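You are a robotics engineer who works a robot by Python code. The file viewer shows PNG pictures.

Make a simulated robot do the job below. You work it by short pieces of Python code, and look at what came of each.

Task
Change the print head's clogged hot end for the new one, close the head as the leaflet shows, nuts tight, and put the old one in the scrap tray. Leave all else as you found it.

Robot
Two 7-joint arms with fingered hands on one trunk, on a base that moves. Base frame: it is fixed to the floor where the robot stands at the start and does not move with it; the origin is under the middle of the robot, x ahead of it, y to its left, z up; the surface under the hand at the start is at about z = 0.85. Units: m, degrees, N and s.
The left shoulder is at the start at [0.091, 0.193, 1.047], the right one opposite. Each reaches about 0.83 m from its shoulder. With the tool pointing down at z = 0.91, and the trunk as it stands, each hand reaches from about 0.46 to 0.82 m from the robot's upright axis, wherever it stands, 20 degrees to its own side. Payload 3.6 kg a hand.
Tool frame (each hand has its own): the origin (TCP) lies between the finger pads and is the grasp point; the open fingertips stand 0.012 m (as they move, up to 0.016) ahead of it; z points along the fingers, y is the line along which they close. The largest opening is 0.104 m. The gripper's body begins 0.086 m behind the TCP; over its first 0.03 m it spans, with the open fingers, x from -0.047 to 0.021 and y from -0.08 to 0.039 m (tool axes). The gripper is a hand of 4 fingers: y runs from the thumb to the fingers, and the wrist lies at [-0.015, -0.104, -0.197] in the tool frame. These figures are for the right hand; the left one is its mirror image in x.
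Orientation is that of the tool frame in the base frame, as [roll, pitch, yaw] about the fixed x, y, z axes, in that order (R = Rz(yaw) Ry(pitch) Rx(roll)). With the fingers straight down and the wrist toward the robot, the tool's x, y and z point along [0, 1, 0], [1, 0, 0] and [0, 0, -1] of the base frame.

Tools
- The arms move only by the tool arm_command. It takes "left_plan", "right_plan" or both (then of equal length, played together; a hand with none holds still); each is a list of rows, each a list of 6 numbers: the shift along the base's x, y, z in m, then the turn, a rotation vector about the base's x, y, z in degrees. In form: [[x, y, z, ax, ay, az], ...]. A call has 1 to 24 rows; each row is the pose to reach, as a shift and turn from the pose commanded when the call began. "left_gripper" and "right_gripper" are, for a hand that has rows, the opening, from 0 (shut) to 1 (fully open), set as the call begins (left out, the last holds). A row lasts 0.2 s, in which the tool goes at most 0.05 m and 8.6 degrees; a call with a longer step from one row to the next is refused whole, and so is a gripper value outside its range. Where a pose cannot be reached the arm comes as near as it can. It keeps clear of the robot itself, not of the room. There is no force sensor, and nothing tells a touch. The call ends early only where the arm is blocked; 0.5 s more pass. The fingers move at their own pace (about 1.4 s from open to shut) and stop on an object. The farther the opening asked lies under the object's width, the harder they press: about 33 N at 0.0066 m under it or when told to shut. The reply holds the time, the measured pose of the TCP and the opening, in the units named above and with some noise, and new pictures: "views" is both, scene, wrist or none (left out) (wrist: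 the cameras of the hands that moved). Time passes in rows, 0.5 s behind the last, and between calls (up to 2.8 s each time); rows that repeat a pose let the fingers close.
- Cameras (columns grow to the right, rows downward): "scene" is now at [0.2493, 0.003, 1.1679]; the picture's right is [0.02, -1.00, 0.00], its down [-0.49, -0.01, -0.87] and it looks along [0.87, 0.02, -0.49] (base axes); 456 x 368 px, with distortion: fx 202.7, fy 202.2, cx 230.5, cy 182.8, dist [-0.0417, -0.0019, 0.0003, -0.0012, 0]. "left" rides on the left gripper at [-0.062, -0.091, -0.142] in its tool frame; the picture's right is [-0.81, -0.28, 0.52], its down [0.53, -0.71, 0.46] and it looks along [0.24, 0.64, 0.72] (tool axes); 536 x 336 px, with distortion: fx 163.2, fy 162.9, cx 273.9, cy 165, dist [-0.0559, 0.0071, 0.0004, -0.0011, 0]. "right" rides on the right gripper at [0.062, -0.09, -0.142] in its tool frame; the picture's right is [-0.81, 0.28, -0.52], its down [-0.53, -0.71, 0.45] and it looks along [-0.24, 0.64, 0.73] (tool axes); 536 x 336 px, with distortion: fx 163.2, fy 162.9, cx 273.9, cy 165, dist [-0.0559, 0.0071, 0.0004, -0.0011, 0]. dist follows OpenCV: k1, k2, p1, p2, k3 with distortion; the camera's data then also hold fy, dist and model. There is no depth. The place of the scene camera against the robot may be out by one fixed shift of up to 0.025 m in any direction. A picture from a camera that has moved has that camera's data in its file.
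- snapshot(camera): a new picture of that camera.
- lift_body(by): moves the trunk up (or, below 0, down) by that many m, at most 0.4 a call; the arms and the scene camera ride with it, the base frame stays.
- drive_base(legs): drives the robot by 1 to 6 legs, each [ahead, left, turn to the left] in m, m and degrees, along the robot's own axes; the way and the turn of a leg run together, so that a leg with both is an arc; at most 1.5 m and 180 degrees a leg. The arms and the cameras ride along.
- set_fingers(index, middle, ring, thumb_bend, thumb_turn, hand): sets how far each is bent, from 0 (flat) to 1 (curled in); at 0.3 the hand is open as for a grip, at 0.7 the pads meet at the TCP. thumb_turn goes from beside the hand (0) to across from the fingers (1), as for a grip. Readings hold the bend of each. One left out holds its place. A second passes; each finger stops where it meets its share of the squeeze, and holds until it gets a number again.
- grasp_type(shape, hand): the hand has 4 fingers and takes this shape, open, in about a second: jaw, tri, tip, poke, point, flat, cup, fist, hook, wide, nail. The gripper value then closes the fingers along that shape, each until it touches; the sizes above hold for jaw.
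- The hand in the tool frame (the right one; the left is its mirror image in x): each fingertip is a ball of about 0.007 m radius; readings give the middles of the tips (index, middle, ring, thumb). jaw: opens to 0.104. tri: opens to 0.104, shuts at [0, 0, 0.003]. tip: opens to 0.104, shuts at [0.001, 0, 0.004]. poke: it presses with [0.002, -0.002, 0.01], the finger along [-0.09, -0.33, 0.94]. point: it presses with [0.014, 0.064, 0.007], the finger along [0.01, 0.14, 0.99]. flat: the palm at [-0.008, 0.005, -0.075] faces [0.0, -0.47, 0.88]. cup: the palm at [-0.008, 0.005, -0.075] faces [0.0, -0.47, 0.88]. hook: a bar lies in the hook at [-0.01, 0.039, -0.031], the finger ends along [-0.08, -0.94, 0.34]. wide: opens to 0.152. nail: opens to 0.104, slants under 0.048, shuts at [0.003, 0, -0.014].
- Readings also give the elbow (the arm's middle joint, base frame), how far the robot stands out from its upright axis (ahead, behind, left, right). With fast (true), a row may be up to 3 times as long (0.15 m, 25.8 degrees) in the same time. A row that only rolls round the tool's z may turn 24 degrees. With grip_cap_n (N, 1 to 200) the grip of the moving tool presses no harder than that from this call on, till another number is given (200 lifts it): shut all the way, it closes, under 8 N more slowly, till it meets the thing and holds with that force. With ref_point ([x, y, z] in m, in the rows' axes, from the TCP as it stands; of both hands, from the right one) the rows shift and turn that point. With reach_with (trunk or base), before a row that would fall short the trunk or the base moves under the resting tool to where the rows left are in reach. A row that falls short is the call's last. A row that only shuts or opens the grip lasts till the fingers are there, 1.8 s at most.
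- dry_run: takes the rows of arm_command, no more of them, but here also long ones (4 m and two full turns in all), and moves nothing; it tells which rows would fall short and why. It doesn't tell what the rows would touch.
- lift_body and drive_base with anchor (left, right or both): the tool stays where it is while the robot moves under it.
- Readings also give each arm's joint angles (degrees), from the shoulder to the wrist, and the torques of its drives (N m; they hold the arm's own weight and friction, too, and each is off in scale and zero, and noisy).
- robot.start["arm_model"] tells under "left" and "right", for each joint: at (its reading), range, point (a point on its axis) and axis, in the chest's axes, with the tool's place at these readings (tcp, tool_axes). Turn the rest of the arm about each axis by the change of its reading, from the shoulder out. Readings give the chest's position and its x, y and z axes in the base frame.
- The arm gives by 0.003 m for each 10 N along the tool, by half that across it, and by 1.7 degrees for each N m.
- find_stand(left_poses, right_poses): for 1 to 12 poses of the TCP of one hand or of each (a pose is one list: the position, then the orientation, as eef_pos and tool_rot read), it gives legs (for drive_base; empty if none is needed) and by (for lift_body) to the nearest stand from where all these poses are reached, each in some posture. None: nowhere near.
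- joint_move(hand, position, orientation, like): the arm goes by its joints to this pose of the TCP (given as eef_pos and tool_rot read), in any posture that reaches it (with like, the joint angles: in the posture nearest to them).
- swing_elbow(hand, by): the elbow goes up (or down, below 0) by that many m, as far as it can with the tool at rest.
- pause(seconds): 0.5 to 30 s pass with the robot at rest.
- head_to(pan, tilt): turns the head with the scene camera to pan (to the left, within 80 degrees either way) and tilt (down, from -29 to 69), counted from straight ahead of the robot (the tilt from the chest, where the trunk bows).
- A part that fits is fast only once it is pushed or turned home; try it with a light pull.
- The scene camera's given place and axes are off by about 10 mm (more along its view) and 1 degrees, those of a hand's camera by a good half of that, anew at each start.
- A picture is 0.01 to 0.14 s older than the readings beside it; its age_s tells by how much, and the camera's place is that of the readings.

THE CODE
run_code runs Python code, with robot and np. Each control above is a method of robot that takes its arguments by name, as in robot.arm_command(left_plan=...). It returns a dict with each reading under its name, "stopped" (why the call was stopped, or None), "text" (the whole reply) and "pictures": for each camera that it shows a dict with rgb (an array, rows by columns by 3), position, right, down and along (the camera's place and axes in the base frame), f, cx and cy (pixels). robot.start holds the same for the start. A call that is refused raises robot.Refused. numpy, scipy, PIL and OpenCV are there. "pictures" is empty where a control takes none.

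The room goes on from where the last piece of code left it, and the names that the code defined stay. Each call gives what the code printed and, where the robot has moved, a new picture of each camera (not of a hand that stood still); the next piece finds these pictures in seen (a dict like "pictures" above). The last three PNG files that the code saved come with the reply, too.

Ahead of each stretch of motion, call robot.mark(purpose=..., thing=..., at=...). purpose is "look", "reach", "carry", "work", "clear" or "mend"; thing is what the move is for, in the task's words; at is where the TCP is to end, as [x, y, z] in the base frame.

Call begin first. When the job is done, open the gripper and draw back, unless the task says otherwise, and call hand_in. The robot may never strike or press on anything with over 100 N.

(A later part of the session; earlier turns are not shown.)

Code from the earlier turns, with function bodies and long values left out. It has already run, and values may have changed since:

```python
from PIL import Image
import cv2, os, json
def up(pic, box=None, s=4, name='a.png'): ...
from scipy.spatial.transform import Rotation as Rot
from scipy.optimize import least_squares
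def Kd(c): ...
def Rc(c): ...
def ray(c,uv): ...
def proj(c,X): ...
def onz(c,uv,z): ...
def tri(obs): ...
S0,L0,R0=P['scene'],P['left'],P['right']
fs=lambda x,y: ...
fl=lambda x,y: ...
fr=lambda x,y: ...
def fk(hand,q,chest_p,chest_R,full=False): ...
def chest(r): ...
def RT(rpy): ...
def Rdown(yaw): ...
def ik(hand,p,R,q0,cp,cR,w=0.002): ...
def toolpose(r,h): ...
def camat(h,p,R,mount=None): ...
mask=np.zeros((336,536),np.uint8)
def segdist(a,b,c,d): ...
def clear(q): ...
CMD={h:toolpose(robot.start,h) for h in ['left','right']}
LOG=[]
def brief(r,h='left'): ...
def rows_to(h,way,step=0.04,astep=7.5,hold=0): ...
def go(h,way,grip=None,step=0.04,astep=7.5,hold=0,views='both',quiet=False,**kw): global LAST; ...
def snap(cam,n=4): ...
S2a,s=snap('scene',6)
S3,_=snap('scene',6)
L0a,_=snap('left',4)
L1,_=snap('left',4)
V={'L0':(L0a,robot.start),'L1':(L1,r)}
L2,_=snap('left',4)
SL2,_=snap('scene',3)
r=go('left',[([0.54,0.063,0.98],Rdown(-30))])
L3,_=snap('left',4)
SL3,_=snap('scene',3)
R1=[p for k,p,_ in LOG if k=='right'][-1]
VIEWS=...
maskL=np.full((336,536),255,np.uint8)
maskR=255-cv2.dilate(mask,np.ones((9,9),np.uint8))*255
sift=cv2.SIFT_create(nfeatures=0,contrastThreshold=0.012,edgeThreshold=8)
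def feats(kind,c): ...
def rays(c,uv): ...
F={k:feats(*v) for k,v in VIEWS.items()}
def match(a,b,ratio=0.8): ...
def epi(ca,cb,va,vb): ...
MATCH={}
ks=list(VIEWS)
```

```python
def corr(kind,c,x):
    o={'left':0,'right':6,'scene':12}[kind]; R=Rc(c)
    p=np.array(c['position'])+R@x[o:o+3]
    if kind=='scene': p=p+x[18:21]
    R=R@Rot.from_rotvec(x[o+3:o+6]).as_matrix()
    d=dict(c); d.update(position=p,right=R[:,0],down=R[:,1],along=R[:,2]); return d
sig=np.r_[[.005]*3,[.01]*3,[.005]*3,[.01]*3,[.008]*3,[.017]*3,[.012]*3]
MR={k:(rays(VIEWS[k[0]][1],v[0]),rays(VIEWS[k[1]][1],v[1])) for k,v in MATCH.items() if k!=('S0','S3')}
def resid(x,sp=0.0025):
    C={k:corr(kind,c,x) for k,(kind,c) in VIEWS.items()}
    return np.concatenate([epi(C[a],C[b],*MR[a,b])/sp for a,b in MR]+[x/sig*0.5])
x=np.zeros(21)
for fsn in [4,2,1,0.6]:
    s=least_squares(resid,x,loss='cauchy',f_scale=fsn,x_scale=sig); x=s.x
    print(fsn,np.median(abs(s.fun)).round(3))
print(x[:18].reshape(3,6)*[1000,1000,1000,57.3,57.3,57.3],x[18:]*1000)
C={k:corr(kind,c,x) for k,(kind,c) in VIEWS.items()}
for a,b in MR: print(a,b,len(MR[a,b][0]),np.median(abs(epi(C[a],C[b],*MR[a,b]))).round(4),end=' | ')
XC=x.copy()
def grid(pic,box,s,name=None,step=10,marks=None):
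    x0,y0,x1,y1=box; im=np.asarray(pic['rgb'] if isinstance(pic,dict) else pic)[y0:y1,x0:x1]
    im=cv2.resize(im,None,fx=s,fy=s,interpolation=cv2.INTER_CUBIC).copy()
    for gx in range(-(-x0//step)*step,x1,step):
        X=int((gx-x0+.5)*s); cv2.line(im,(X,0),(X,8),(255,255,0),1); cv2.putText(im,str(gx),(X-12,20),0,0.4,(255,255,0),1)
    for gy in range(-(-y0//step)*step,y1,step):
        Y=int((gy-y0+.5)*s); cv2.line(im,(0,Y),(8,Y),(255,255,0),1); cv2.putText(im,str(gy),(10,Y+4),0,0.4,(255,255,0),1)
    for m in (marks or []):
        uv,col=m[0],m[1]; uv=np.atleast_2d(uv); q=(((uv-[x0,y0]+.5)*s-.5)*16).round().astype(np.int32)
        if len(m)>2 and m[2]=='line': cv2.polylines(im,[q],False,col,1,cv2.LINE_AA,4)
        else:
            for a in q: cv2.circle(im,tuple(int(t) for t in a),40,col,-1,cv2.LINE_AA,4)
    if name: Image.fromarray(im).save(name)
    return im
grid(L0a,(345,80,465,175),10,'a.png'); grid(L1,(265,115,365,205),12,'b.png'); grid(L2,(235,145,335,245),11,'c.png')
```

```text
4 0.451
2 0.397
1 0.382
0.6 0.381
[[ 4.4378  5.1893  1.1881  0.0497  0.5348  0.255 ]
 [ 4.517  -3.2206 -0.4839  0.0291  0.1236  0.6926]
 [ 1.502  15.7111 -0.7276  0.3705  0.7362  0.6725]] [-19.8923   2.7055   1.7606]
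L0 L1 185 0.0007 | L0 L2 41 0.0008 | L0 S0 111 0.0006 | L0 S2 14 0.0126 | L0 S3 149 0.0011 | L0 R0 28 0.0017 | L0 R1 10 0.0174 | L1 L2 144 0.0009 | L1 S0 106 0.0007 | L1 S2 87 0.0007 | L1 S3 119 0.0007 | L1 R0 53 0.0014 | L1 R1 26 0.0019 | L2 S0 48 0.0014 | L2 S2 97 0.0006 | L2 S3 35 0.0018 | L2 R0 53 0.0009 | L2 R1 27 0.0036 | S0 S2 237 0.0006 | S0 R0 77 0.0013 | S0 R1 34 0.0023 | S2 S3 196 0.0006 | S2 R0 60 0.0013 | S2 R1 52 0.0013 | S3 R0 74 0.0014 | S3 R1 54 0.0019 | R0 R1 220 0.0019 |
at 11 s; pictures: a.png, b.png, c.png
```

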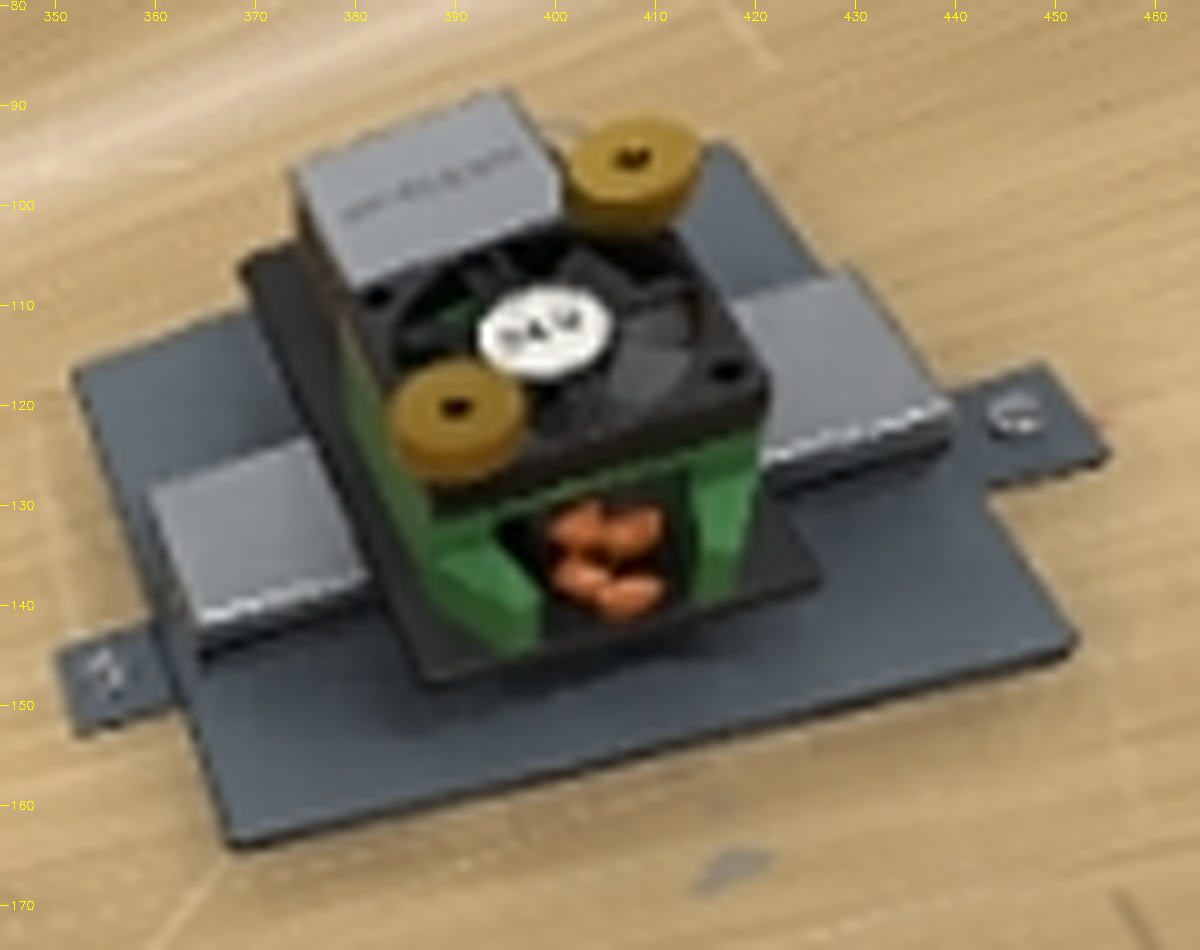

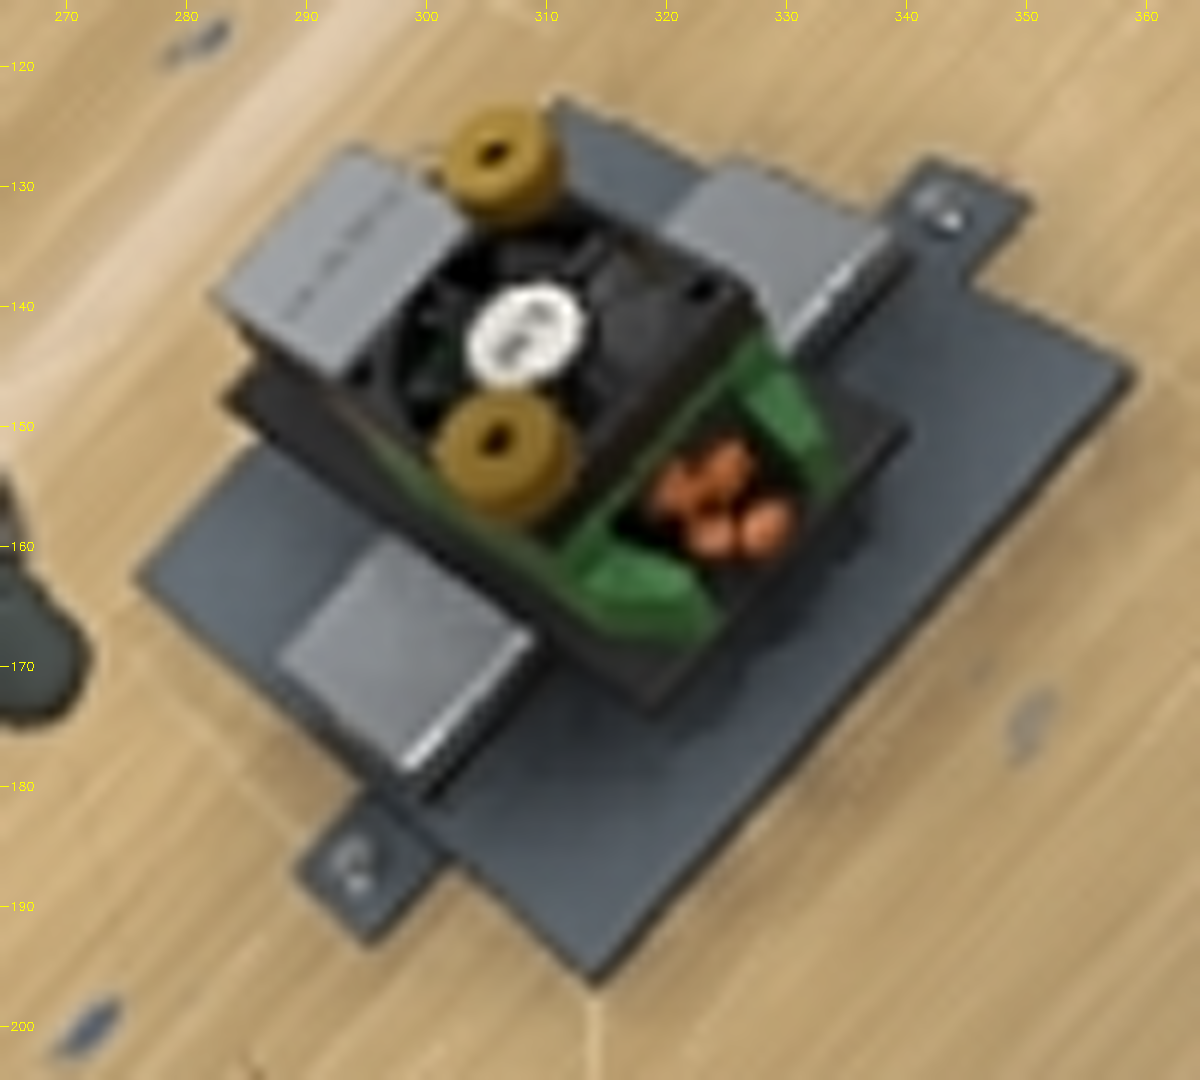

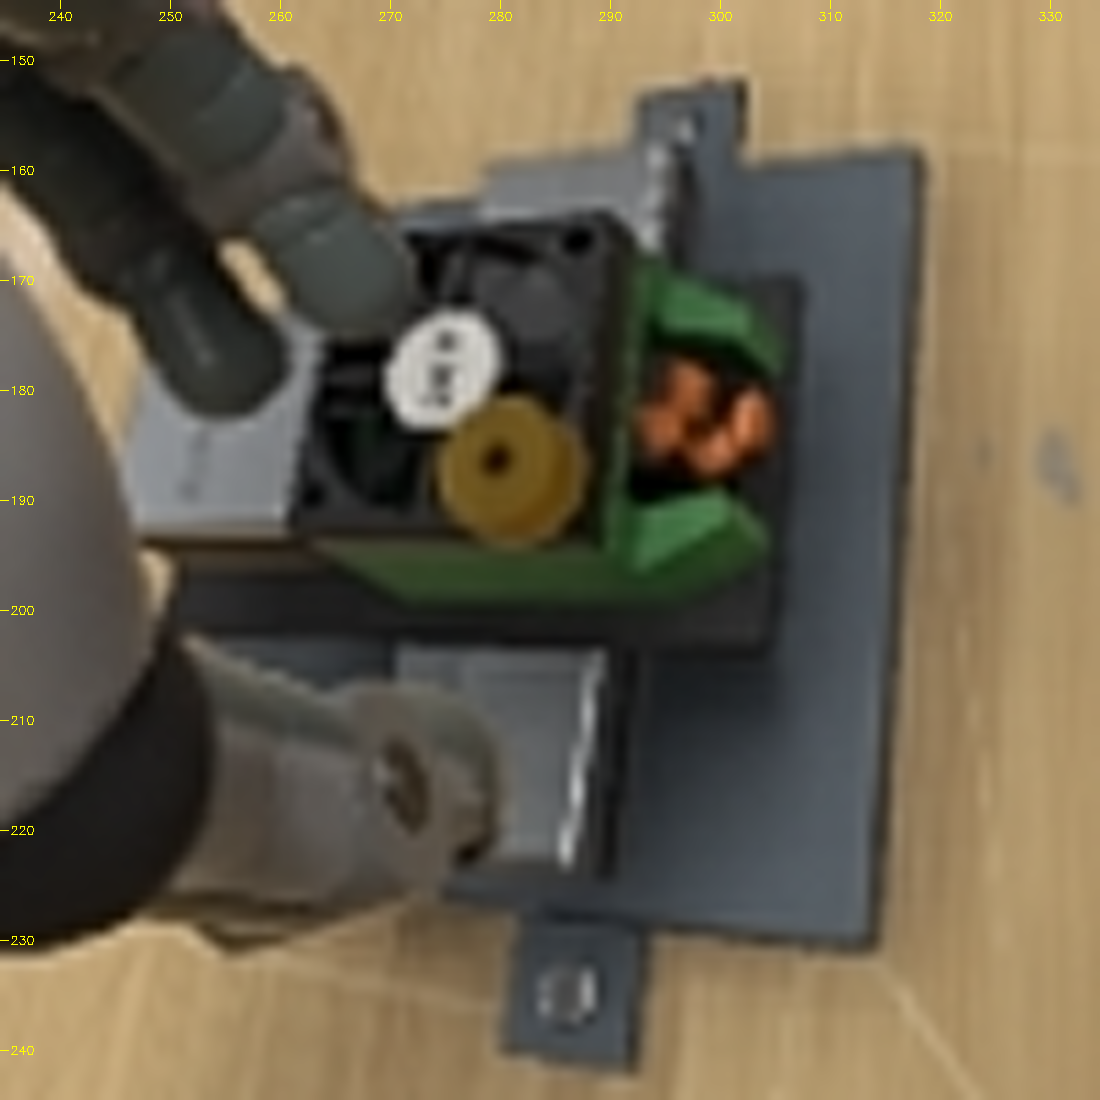

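```python
def px(box,s): return lambda x,y:(box[0]+(x+.5)/s-.5,box[1]+(y+.5)/s-.5)
f0,f1,f2=px((345,80),10),px((265,115),12),px((235,145),11); f3=px((150,130),6)
MP={'nutA':{'L0':f0(456,406),'L1':f1(497,440),'L2':f2(497,458),'S3':f3(421,586),'S0':fs(291,438)},
'nutB':{'L0':f0(632,158),'L1':f1(493,152),'S3':f3(586,551),'S0':fs(482,394)},
'fan':{'L0':f0(545,330),'L1':f1(525,334),'L2':f2(443,369),'S3':f3(505,599),'S0':fs(388,453)},
'holeFR':{'L0':f0(727,371),'L1':f1(702,292),'L2':f2(577,241),'S3':f3(538,652)},
'holeBL':{'L0':f0(377,297),'L1':f1(360,378),'L2':f2(313,494)},
'plFL':{'L0':f0(230,848),'L1':f1(594,985),'L2':f2(872,940),'S3':f3(261,788)},
'plFR':{'L0':f0(1080,640),'L1':f1(1135,368),'L2':f2(918,150),'S3':f3(648,932)},
'motBL':{'L0':f0(291,172),'L1':f1(212,294)},
'motBR':{'L0':f0(503,87),'L1':f1(352,143),'S3':f3(638,536)},
'motFL':{'L0':f0(350,283),'L1':f1(332,374),'L2':f2(284,522)},
'stain':{'L0':f0(733,869),'L1':f1(1031,727),'L2':f2(1058,465),'S3':f3(427,939)},
'tabL':{'L0':f0(75,737),'L1':f1(369,946),'L2':f2(635,1070)}}
for k,o in MP.items(): print(k,tri([(C[v],uv) for v,uv in o.items()]))
def nominal(h):
    T=[];Q=[]
    for k,c,rr in LOG:
        if k==h:
            p,R=toolpose(rr,h); T.append(R.T@(c['position']-p)); Q.append(R.T@Rc(c))
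    return np.mean(T,0),Rot.from_matrix(Q).mean().as_matrix(),len(T)
print(nominal('left'))
NOM={'left':(np.array([-0.0622,-0.0905,-0.142]),nominal('left')[1])}
def tool_from_cam(c,h='left'):
    t,M=NOM[h]; R=Rc(c)@M.T; return np.array(c['position'])-R@t,R
def circ(c,X,rad,n=40):
    o=np.array(c['position']); d=X-o; d/=np.linalg.norm(d); a=np.cross(d,[0.3,0.5,0.8]); a/=np.linalg.norm(a); b=np.cross(d,a)
    t=np.linspace(0,2*np.pi,n)[:,None]; return proj(c,X+rad*(np.cos(t)*a+np.sin(t)*b))
def tipmarks(c,cl,rr,col=(0,255,255)):
    p,R=tool_from_cam(cl); return [(circ(c,p+R@np.array(t),0.007),col,'line') for t in rr['left_fingertips']]
grid(L2,(235,145,335,245),11,'a.png',marks=tipmarks(C['L2'],L2,V['L2'][1])+tipmarks(L2,L2,V['L2'][1],(255,0,0)))
grid(SL3,(185,170,265,250),12,'b.png',marks=tipmarks(corr('scene',SL3,XC),L3,V['L3'][1]))
print(tool_from_cam(L3)[0],tool_from_cam(L2)[0],tool_from_cam(L1)[0],tool_from_cam(L0)[0])
print(S3['position'],SL2['position'],SL3['position'])
```

```text
nutA (array([0.5399, 0.0632, 0.937 ]), [0.0002, 0.0007, 0.0004, 0.0004, 0.0003])
nutB (array([0.563 , 0.0115, 0.937 ]), [0.0003, 0.0002, 0.0003, 0.0003])
fan (array([0.5513, 0.0376, 0.9248]), [0.0004, 0.0006, 0.0008, 0.0001, 0.0005])
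holeFR (array([0.5258, 0.0256, 0.9242]), [0.0002, 0.0006, 0.0006, 0.0002])
holeBL (array([0.5782, 0.0487, 0.9234]), [0.0002, 0.0002, 0.0])
plFL (array([0.5296, 0.1196, 0.8567]), [0.0005, 0.0005, 0.0004, 0.0005])
plFR (array([ 0.4808, -0.0099,  0.8588]), [0.0009, 0.0007, 0.001, 0.0004])
motBL (array([0.6528, 0.0139, 0.884 ]), [0.0007, 0.0007])
motBR (array([ 0.6151, -0.0081,  0.9098]), [0.0008, 0.0005, 0.0007])
motFL (array([0.589 , 0.046 , 0.9167]), [0.0007, 0.0009, 0.0011])
stain (array([0.4785, 0.0554, 0.8526]), [0.0006, 0.0002, 0.0007, 0.0002])
tabL (array([0.5753, 0.1266, 0.8499]), [0.0008, 0.0009, 0.0003])
(array([-0.0628, -0.0901, -0.1416]), array([[-0.8103,  0.5327,  0.2442],
       [-0.2745, -0.7132,  0.6449],
       [ 0.5177,  0.4556,  0.7242]]), 4)
[0.5419 0.0624 0.9806] [0.5285 0.1    0.9991] [0.5045 0.1631 1.0289] [0.4665 0.2623 1.0586]
[0.2521 0.0135 1.1796] [0.252  0.0135 1.18  ] [0.2518 0.0135 1.1801]
at 11 s; pictures: a.png, b.png
```

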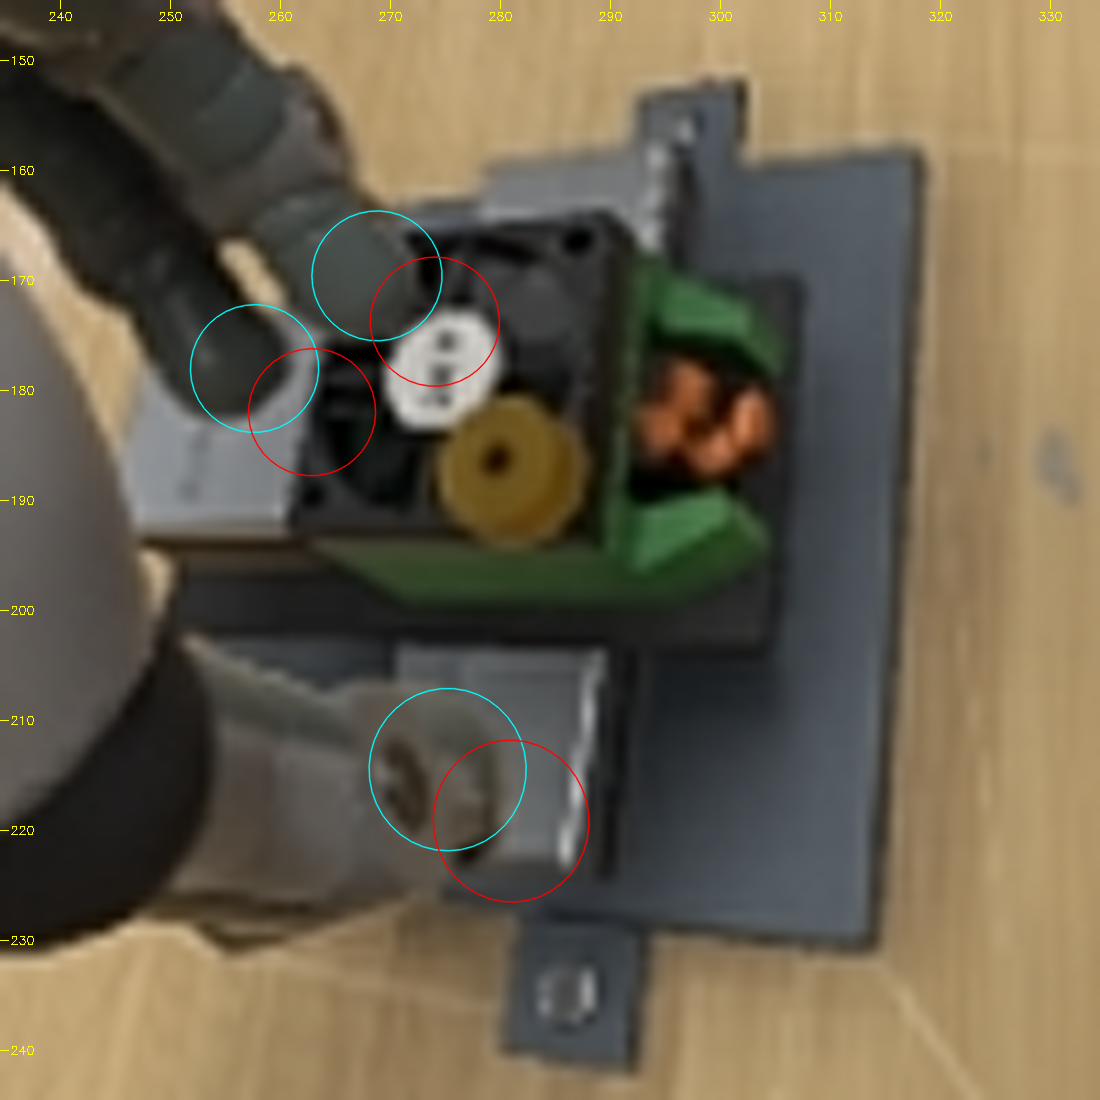

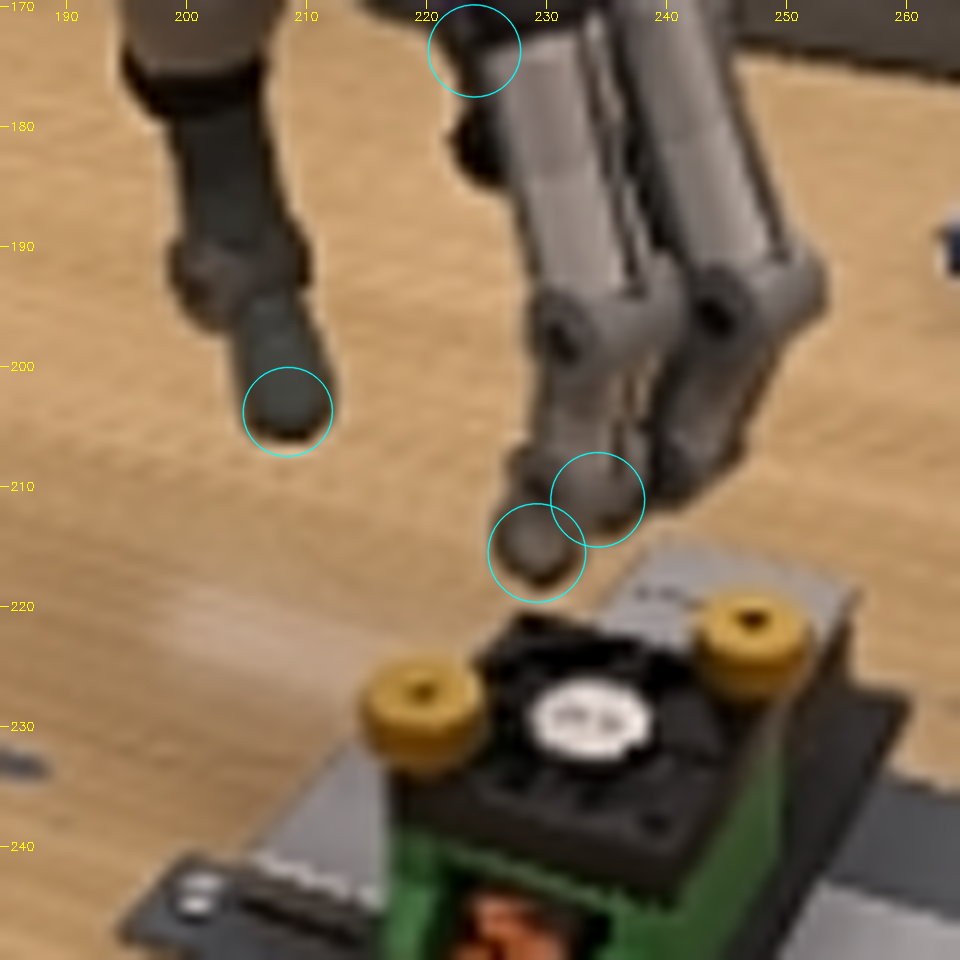

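```python
from scipy.sparse import lil_matrix
def fproj(c,X):
    R=np.stack([c['right'],c['down'],c['along']],1); Y=(np.atleast_2d(X)-c['position'])@R
    x,y=Y[:,0]/Y[:,2],Y[:,1]/Y[:,2]; k1,k2,p1,p2,_=c['dist']; r2=x*x+y*y; g=1+k1*r2+k2*r2*r2
    return np.c_[c['f']*(x*g+2*p1*x*y+p2*(r2+2*x*x))+c['cx'], c['fy']*(y*g+p1*(r2+2*y*y)+2*p2*x*y)+c['cy']]
def pert(c,d):
    R=np.stack([c['right'],c['down'],c['along']],1); R=Rot.from_rotvec(d[3:]).as_matrix()@R
    o=dict(c); o.update(position=c['position']+d[:3],right=R[:,0],down=R[:,1],along=R[:,2]); return o
# keep only inlier matches
MI={}
for (a,b),(va,vb) in MR.items():
    e=epi(C[a],C[b],va,vb); ok=abs(e)<0.005
    if ok.sum()>12: MI[a,b]=(va[ok],vb[ok])
fb=px((185,170),12)
TIPL=[(np.array([-0.0093,0.0274,0.0036]),f2(345,270)),(np.array([0.008,0.0262,0.0039]),f2(222,355)),(np.array([-0.0002,-0.0272,0.0021]),f2(428,765))]
p3,R3=tool_from_cam(L3); p3=(p3+np.array(V['L3'][1]['left_eef_pos']))/2
TIPS=[(p3+R3@np.array([-0.0002,-0.0272,0.0021]),fb(289,397)),(p3+R3@np.array([-0.0093,0.0274,0.0036]),fb(535,542))]
MPB={k:v for k,v in MP.items() if k not in('motBL',)}
def BA(x0):
    vk=list(VIEWS); pk=list(MPB); n=len(vk)
    Cx={k:corr(kind,c,x0) for k,(kind,c) in VIEWS.items()}
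    X0=np.array([tri([(Cx[v],uv) for v,uv in MPB[k].items()])[0] for k in pk])
    vs=np.tile(np.r_[[.0005]*3,[.0015]*3],n)
    def cams(z): return {k:pert(corr(VIEWS[k][0],VIEWS[k][1],z[:21]),z[21+6*i:27+6*i]) for i,k in enumerate(vk)}
    def f(z):
        Cc=cams(z); X=z[21+6*n:].reshape(-1,3); out=[z[:21]/sig,z[21:21+6*n]/vs]
        out+=[epi(Cc[a],Cc[b],*MI[a,b])/0.0018 for a,b in MI]
        for i,k in enumerate(pk):
            for v,uv in MPB[k].items(): out.append((fproj(Cc[v],X[i])[0]-uv)/(0.25 if k[:3] in('nut','fan') else 0.45))
        cl=corr('left',L2,z[:21]); p,R=tool_from_cam(L2)
        for t,uv in TIPL: out.append((fproj(cl,p+R@t)[0]-uv)/0.6)
        cs=corr('scene',SL3,z[:21])
        for t,uv in TIPS: out.append((fproj(cs,t)[0]-uv)/0.5)
        return np.concatenate(out)
    z0=np.r_[x0,np.zeros(6*n),X0.ravel()]
    s=least_squares(f,z0,loss='soft_l1',f_scale=1.5,x_scale=np.r_[sig,vs,np.full(X0.size,.001)],max_nfev=25)
    return s,cams(s.x),dict(zip(pk,s.x[21+6*n:].reshape(-1,3)))
s,C,X3=BA(XC); XC=s.x[:21]
print(XC[:18].reshape(3,6)*[1000,1000,1000,57.3,57.3,57.3],XC[18:]*1000)
print(s.x[21:21+6*len(VIEWS)].reshape(-1,6)*[1000,1000,1000,57.3,57.3,57.3]); print(s.fun[-10:])
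for k,v in X3.items(): print(k,v)
cov=np.linalg.inv(s.jac.T@s.jac); print(np.sqrt(np.diag(cov))[21+6*len(VIEWS):][:6]*1000)
def hcirc(c,X,rad,n=40):
    t=np.linspace(0,2*np.pi,n); return proj(c,np.array(X)+rad*np.c_[np.cos(t),np.sin(t),0*t])
ims=[]
for k,box in [('L0',(380,85,425,135)),('L1',(290,118,335,168)),('L2',(258,160,303,210)),('S3',(210,205,255,255))]:
    m=[]
    for nn in ['nutA','nutB']:
        m+=[(hcirc(C[k],X3[nn],0.010),(0,255,255),'line'),(hcirc(C[k],X3[nn]-[0,0,0.010],0.010),(255,0,255),'line')]
    ims.append(grid(VIEWS[k][1],box,14,marks=m))
Image.fromarray(np.vstack([np.hstack(ims[:2]),np.hstack(ims[2:])])).save('a.png')
```

```text
[[ 7.1421  5.7672  3.5423 -0.0636  0.4326  0.1514]
 [ 1.1544 -2.9416  1.773   0.0753  0.0814  0.5032]
 [ 0.5828 11.4436 -3.2591  0.3857  0.5751  0.6135]] [-18.5077   1.2383  -6.1875]
[[-0.0995 -0.3646 -0.2183  0.0225  0.0074 -0.0111]
 [ 0.2803  0.6999  0.3725 -0.0265  0.0239  0.0304]
 [-0.0596 -0.479   0.0196 -0.0301 -0.0318 -0.0135]
 [-0.168   0.074  -0.2162  0.0057 -0.008   0.0114]
 [ 0.0098  0.0065 -0.2609  0.0233  0.0035  0.025 ]
 [ 0.015   0.142   0.333   0.0043  0.0173 -0.0059]
 [-0.0901 -0.1804 -0.2677  0.0407  0.0099 -0.0701]
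 [ 0.1258  0.1805  0.2752 -0.0344 -0.0149  0.0603]]
[ 1.3212 -0.4706  1.257   0.8236 -1.3692  0.1782  0.1453  0.0568  0.7129
 -0.6917]
nutA [0.5389 0.0635 0.9354]
nutB [0.5624 0.0122 0.9351]
fan [0.5502 0.0381 0.9233]
holeFR [0.525  0.0262 0.9227]
holeBL [0.574  0.0516 0.926 ]
plFL [0.5283 0.1195 0.8561]
plFR [ 0.4803 -0.0094  0.8579]
motBR [ 0.6145 -0.0073  0.9079]
motFL [0.5849 0.0488 0.919 ]
stain [0.4779 0.0556 0.8516]
tabL [0.5711 0.1275 0.8539]
[0.9517 0.6255 1.1218 1.1589 0.7815 1.1543]
at 11 s; pictures: a.png
```

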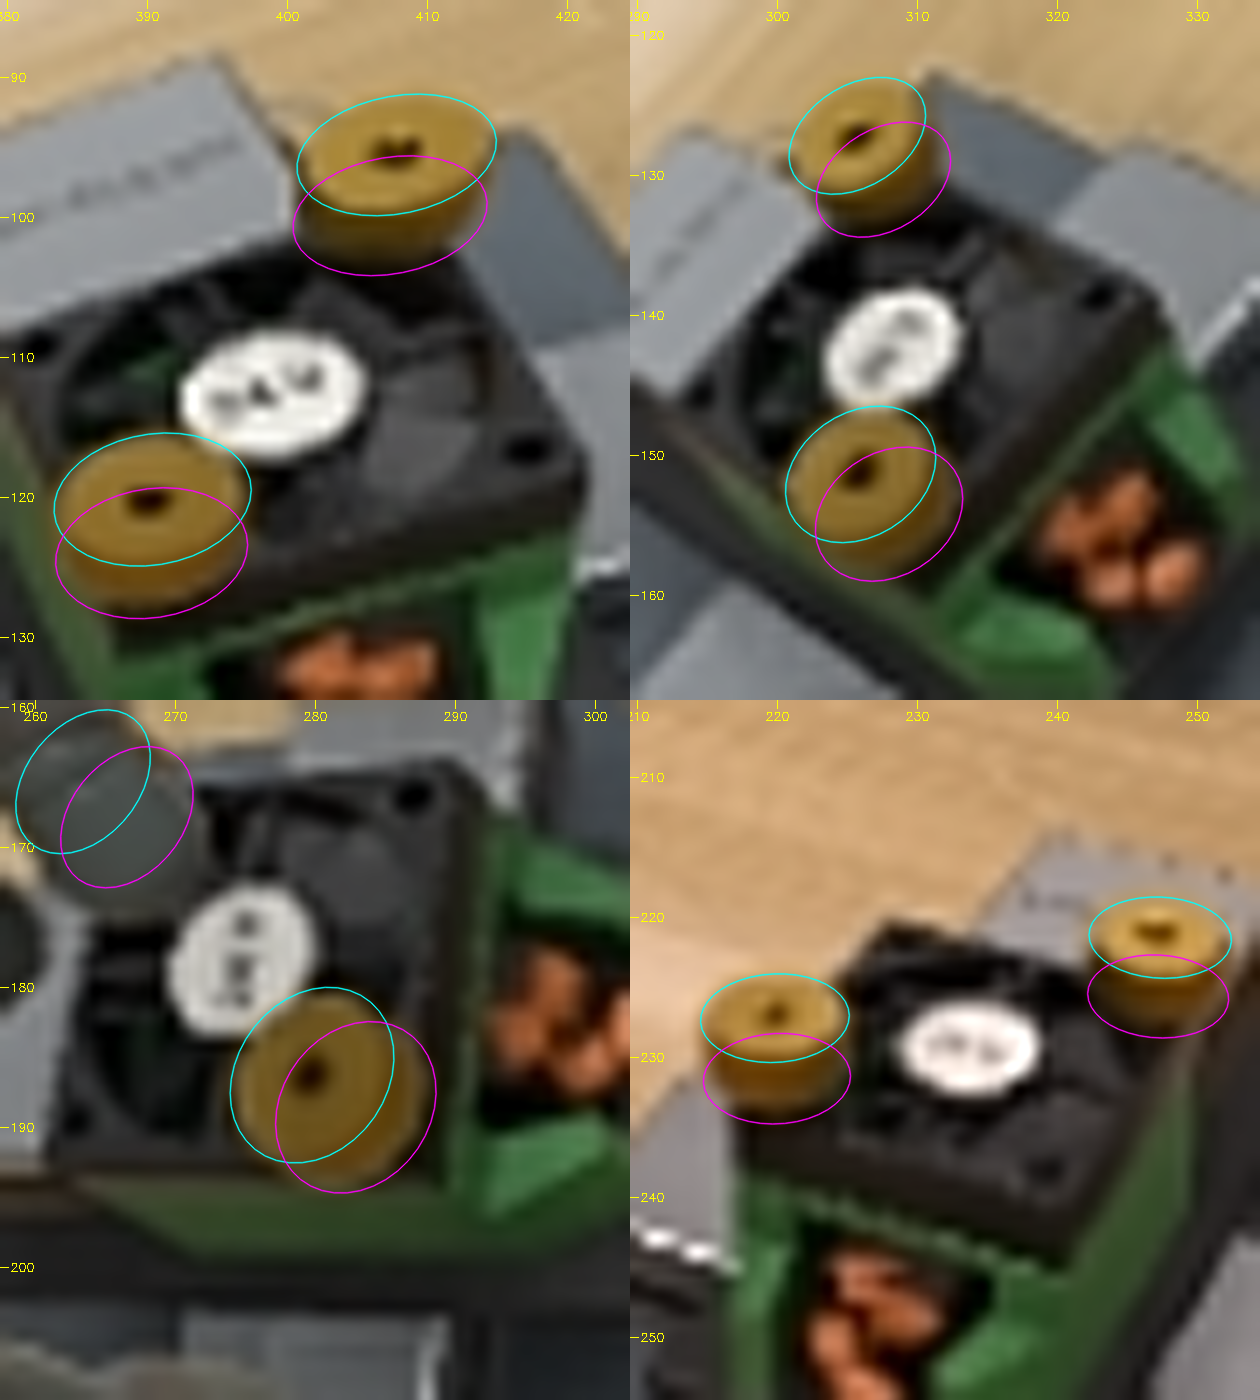

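```python
NA=X3['nutA'].copy(); NB=X3['nutB'].copy()
def cc(kind,c): return corr(kind,c,XC)
def best_tool(r,c=None):
    """tool pose from the reading and from the hand camera's given place, averaged"""
    p,R=toolpose(r,'left')
    if c is None: c=r['pictures'].get('left')
    if c is None: return p,R
    p2,R2=tool_from_cam(c); return (p+p2)/2,Rot.from_matrix([R,R2]).mean().as_matrix()
def scene_view(r,box,s,name,extra=None,n=3):
    S,_=snap('scene',n); c=cc('scene',S); p,R=best_tool(r)
    m=[(circ(c,p+R@np.array(t),0.007),(0,255,255),'line') for i,t in enumerate(r['left_fingertips']) if t[2]>-0.03]
    grid(S,box,s,name,marks=m+(extra(c) if extra else [])); return S
robot.mark(purpose="reach", thing="near nut", at=[0.539,0.0635,0.935])
r=go('left',[([0.538,0.064,0.95],Rdown(-33),0.03),([0.538,0.064,0.9352],Rdown(-33),0.008)],grip=0.34)
print(best_tool(r)[0],tool_from_cam(r['pictures']['left'])[0])
S=scene_view(r,(190,195,270,265),12,'a.png')
```

```text
t 11.8 stopped None left [0.5394, 0.0648, 0.9338] [180.0, 0.1, -32.9] w 0.0339 bend [0.56, 0.56, 0.95, 0.57, 1.0]
  q [118.0, 23.6, -58.3, 69.3, 110.3, -104.7, -69.8] tau [19.69, -0.38, 6.29, 1.51, 0.64, 0.23, 0.09]
  tips [[-0.0084, 0.0252, 0.004], [0.0084, 0.0247, 0.0038], [0.0246, -0.0076, -0.0552], [-0.0003, -0.0261, 0.0028]] chest [0.0746, -0.0005, 1.0586] base [0.0034, 0.0, 0.1]
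[0.5396 0.0642 0.934 ] [0.5397 0.0637 0.9341]
at 12 s; pictures: scene, left, a.png
```

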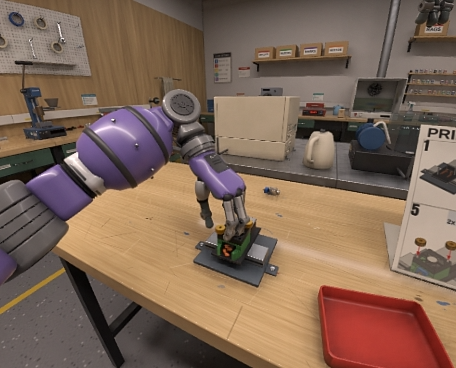

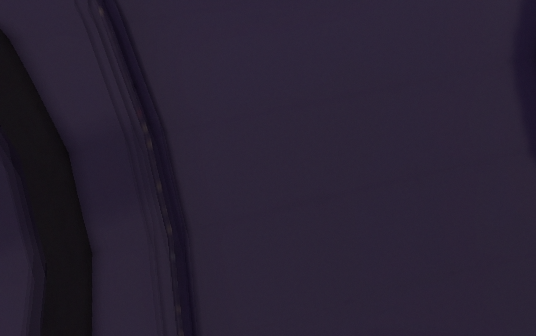

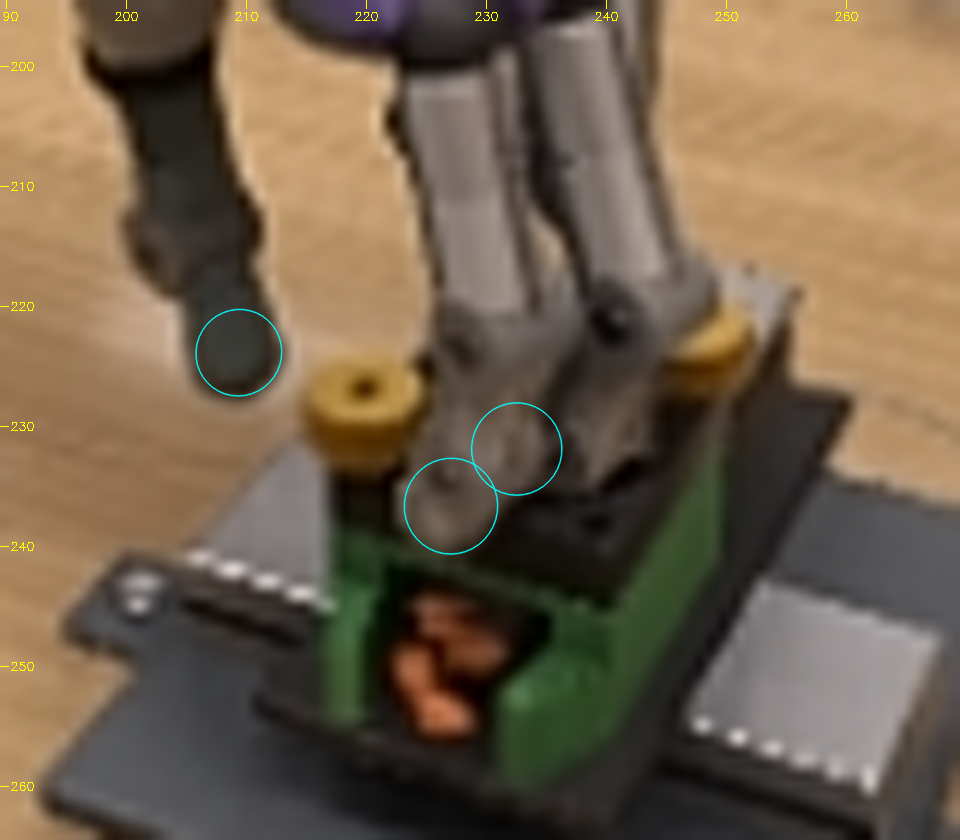

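```python
robot.mark(purpose="work", thing="near nut", at=[0.539,0.0635,0.935])
r=go('left',[([0.538,0.0638,0.9358],Rdown(-33))],grip=0.0,hold=2)
def held_center(r,rad=0.017):
    T=np.array(r['left_fingertips'])[[0,1,3]]
    s=least_squares(lambda c:np.linalg.norm(T[:,:2]-c[:2],axis=1)-c[2],[0,0,rad]); return s.x
p,R=best_tool(r); hc=held_center(r); print(p,hc,p+R@np.r_[hc[:2],0])
S=scene_view(r,(190,195,270,265),12,'a.png')
```

```text
t 13.7 stopped None left [0.5399, 0.0659, 0.9337] [-179.9, 0.0, -32.8] w 0.0085 bend [0.7, 0.69, 0.99, 0.65, 1.0]
  q [118.0, 23.6, -58.3, 69.3, 110.3, -104.8, -69.9] tau [19.39, -2.2, 6.73, 2.16, 1.14, 0.79, 0.1]
  tips [[-0.0109, 0.0081, 0.0026], [0.0143, 0.0081, 0.0029], [0.0245, -0.0069, -0.0614], [-0.0019, -0.013, 0.0014]] chest [0.0746, 0.0, 1.0586] base [0.0034, 0.0001, 0.1]
[0.5396 0.0658 0.9332] [0.0017 0.001  0.0145] [0.5405 0.0641 0.9332]
at 14 s; pictures: scene, left, a.png
```

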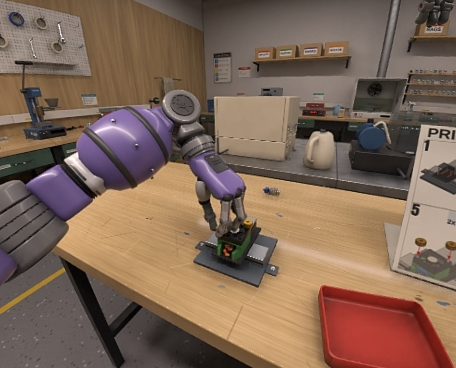

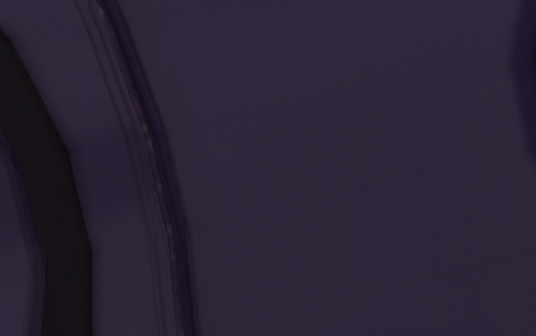

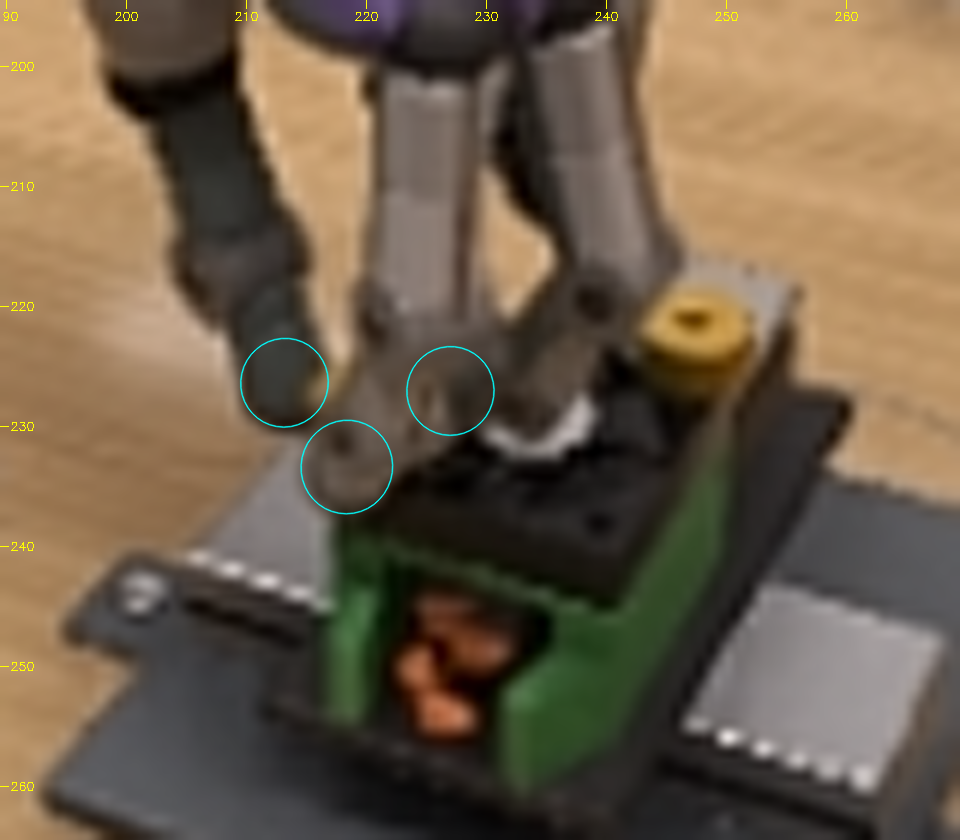

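```python
def turn_rows(pa,pb,ya,yb,n):
    return [(np.array(pa)+(np.array(pb)-pa)*i/n,Rdown(ya+(yb-ya)*i/n)) for i in range(1,n+1)]
def report(r):
    p,R=best_tool(r); hc=held_center(r); print('tool',p,'cmd',CMD['left'][0],'held',hc,'centre',p+R@np.r_[hc[:2],0])
def hand_view(r,name,box=(235,155,315,235),s=12,extra=None,n=3):
    Lc,_=snap('left',n); c=cc('left',Lc); p,R=tool_from_cam(Lc)
    m=[(circ(c,p+R@np.array(t),0.007),(0,255,255),'line') for i,t in enumerate(r['left_fingertips']) if t[2]>-0.03]
    grid(Lc,box,s,name,marks=m+(extra(c) if extra else [])); return Lc
r=go('left',turn_rows(CMD['left'][0],[0.5385,0.0636,0.9368],-33,147,23),astep=9)
report(r)
Lc=hand_view(r,'a.png',extra=lambda c:[(hcirc(c,NA,0.010),(255,0,255),'line'),(hcirc(c,NB,0.010),(255,0,255),'line')],box=(215,125,335,235),s=9)
S=scene_view(r,(190,195,270,265),12,'b.png')
```

```text
t 18.9 stopped None left [0.542, 0.063, 0.938] [179.9, 0.5, 147.0] w 0.0 bend [0.64, 0.78, 1.0, 0.8, 0.97]
  q [141.2, 18.0, -93.0, 96.9, 76.8, -115.2, 129.2] tau [14.97, 0.21, 5.48, 0.01, 1.11, -1.35, -0.14]
  tips [[-0.0103, 0.0093, 0.006], [0.0113, -0.0148, -0.0075], [0.0245, -0.0033, -0.0663], [-0.0129, 0.006, -0.0014]] chest [0.076, 0.0004, 1.0585] base [0.0034, 0.0, 0.1]
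tool [0.5421 0.0622 0.9383] cmd [0.5385 0.0636 0.9368] held [ 0.001  -0.0023  0.0162] centre [0.54   0.0609 0.9383]
at 19 s; pictures: scene, left, a.png, b.png
```

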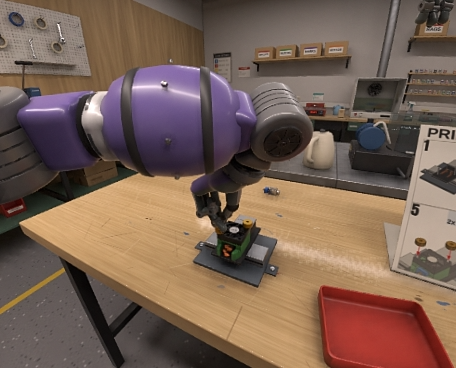

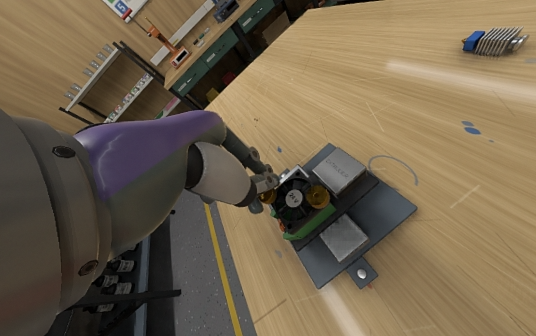

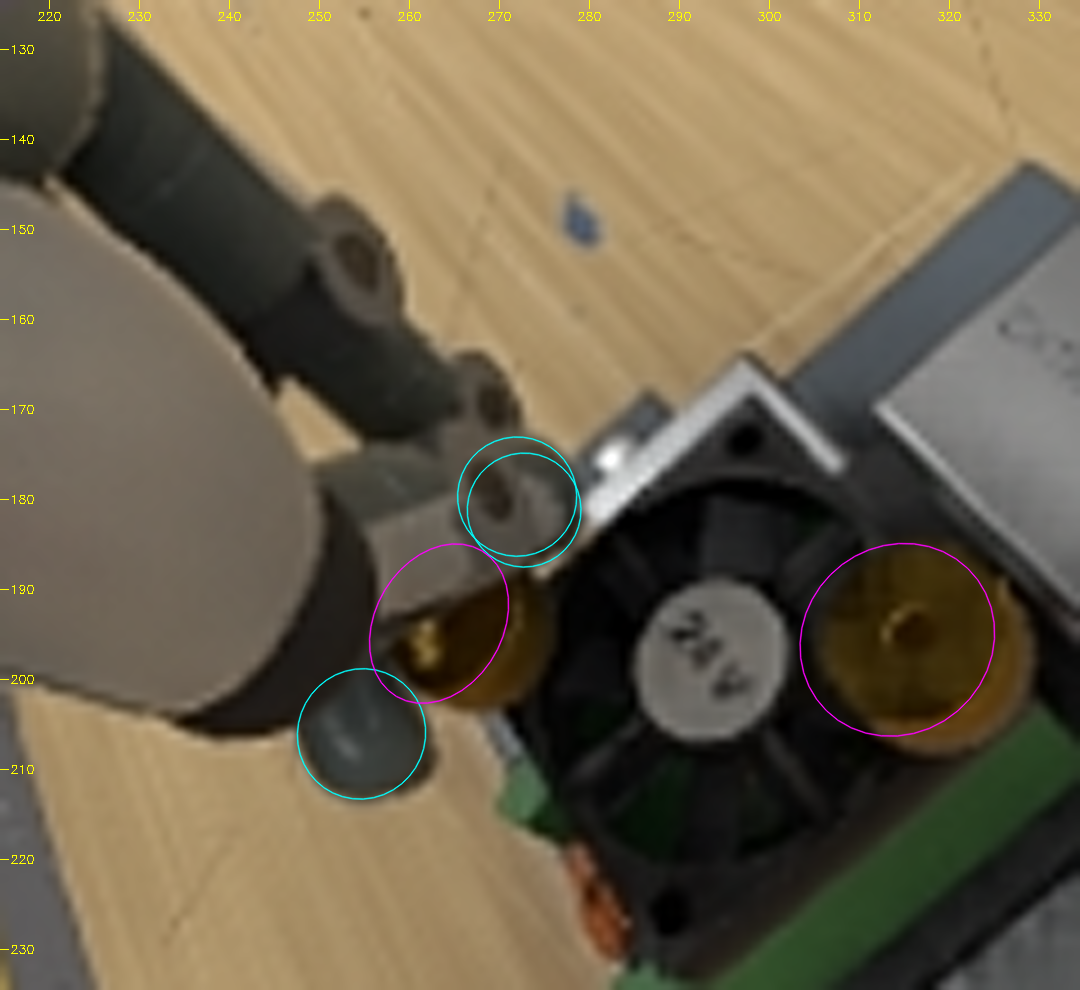

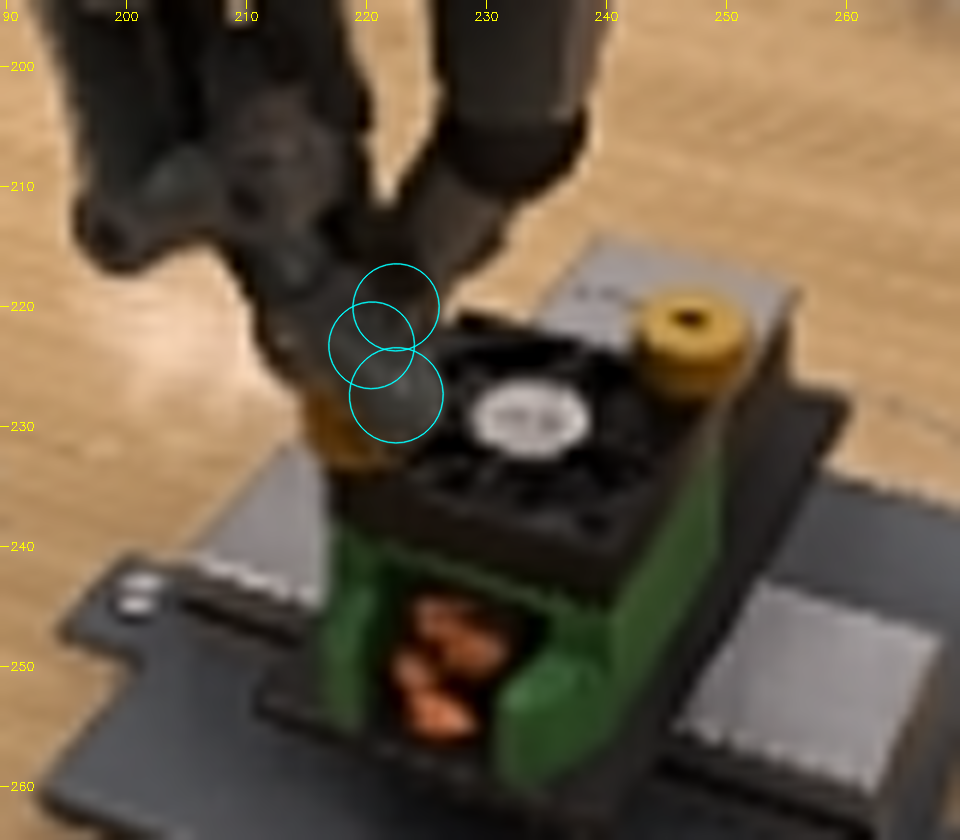

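```python
L4=Lc; V['L4']=(L4,r)
def add_view(name,kind,c,others=None,thr=0.012):
    VIEWS[name]=(kind,c); F[name]=feats(kind,c); Cn=corr(kind,c,XC); out=[]
    for b in (others or list(VIEWS)):
        if b==name: continue
        ua,ub=match(name,b)
        if len(ua)<5: continue
        va,vb=rays(c,ua),rays(VIEWS[b][1],ub); e=epi(Cn,corr(*VIEWS[b],XC),va,vb); ok=abs(e)<thr
        if ok.sum()>12: MI[name,b]=(va[ok],vb[ok]); out.append((b,int(ok.sum()),float(np.median(abs(e[ok])).round(4))))
    print(out)
add_view('L4','left',L4)
c=cc('left',L4)
grid(L4,(255,130,425,295),7,'a.png',marks=[(proj(c,np.array(list(X3.values()))),(255,0,0))])
grid(L4,(250,155,340,240),13,'b.png')
grid(L4,(455,15,536,65),13,'c.png')
```

```text
[('S3', 14, 0.0028), ('R0', 13, 0.0017)]
at 19 s; pictures: a.png, b.png, c.png
```

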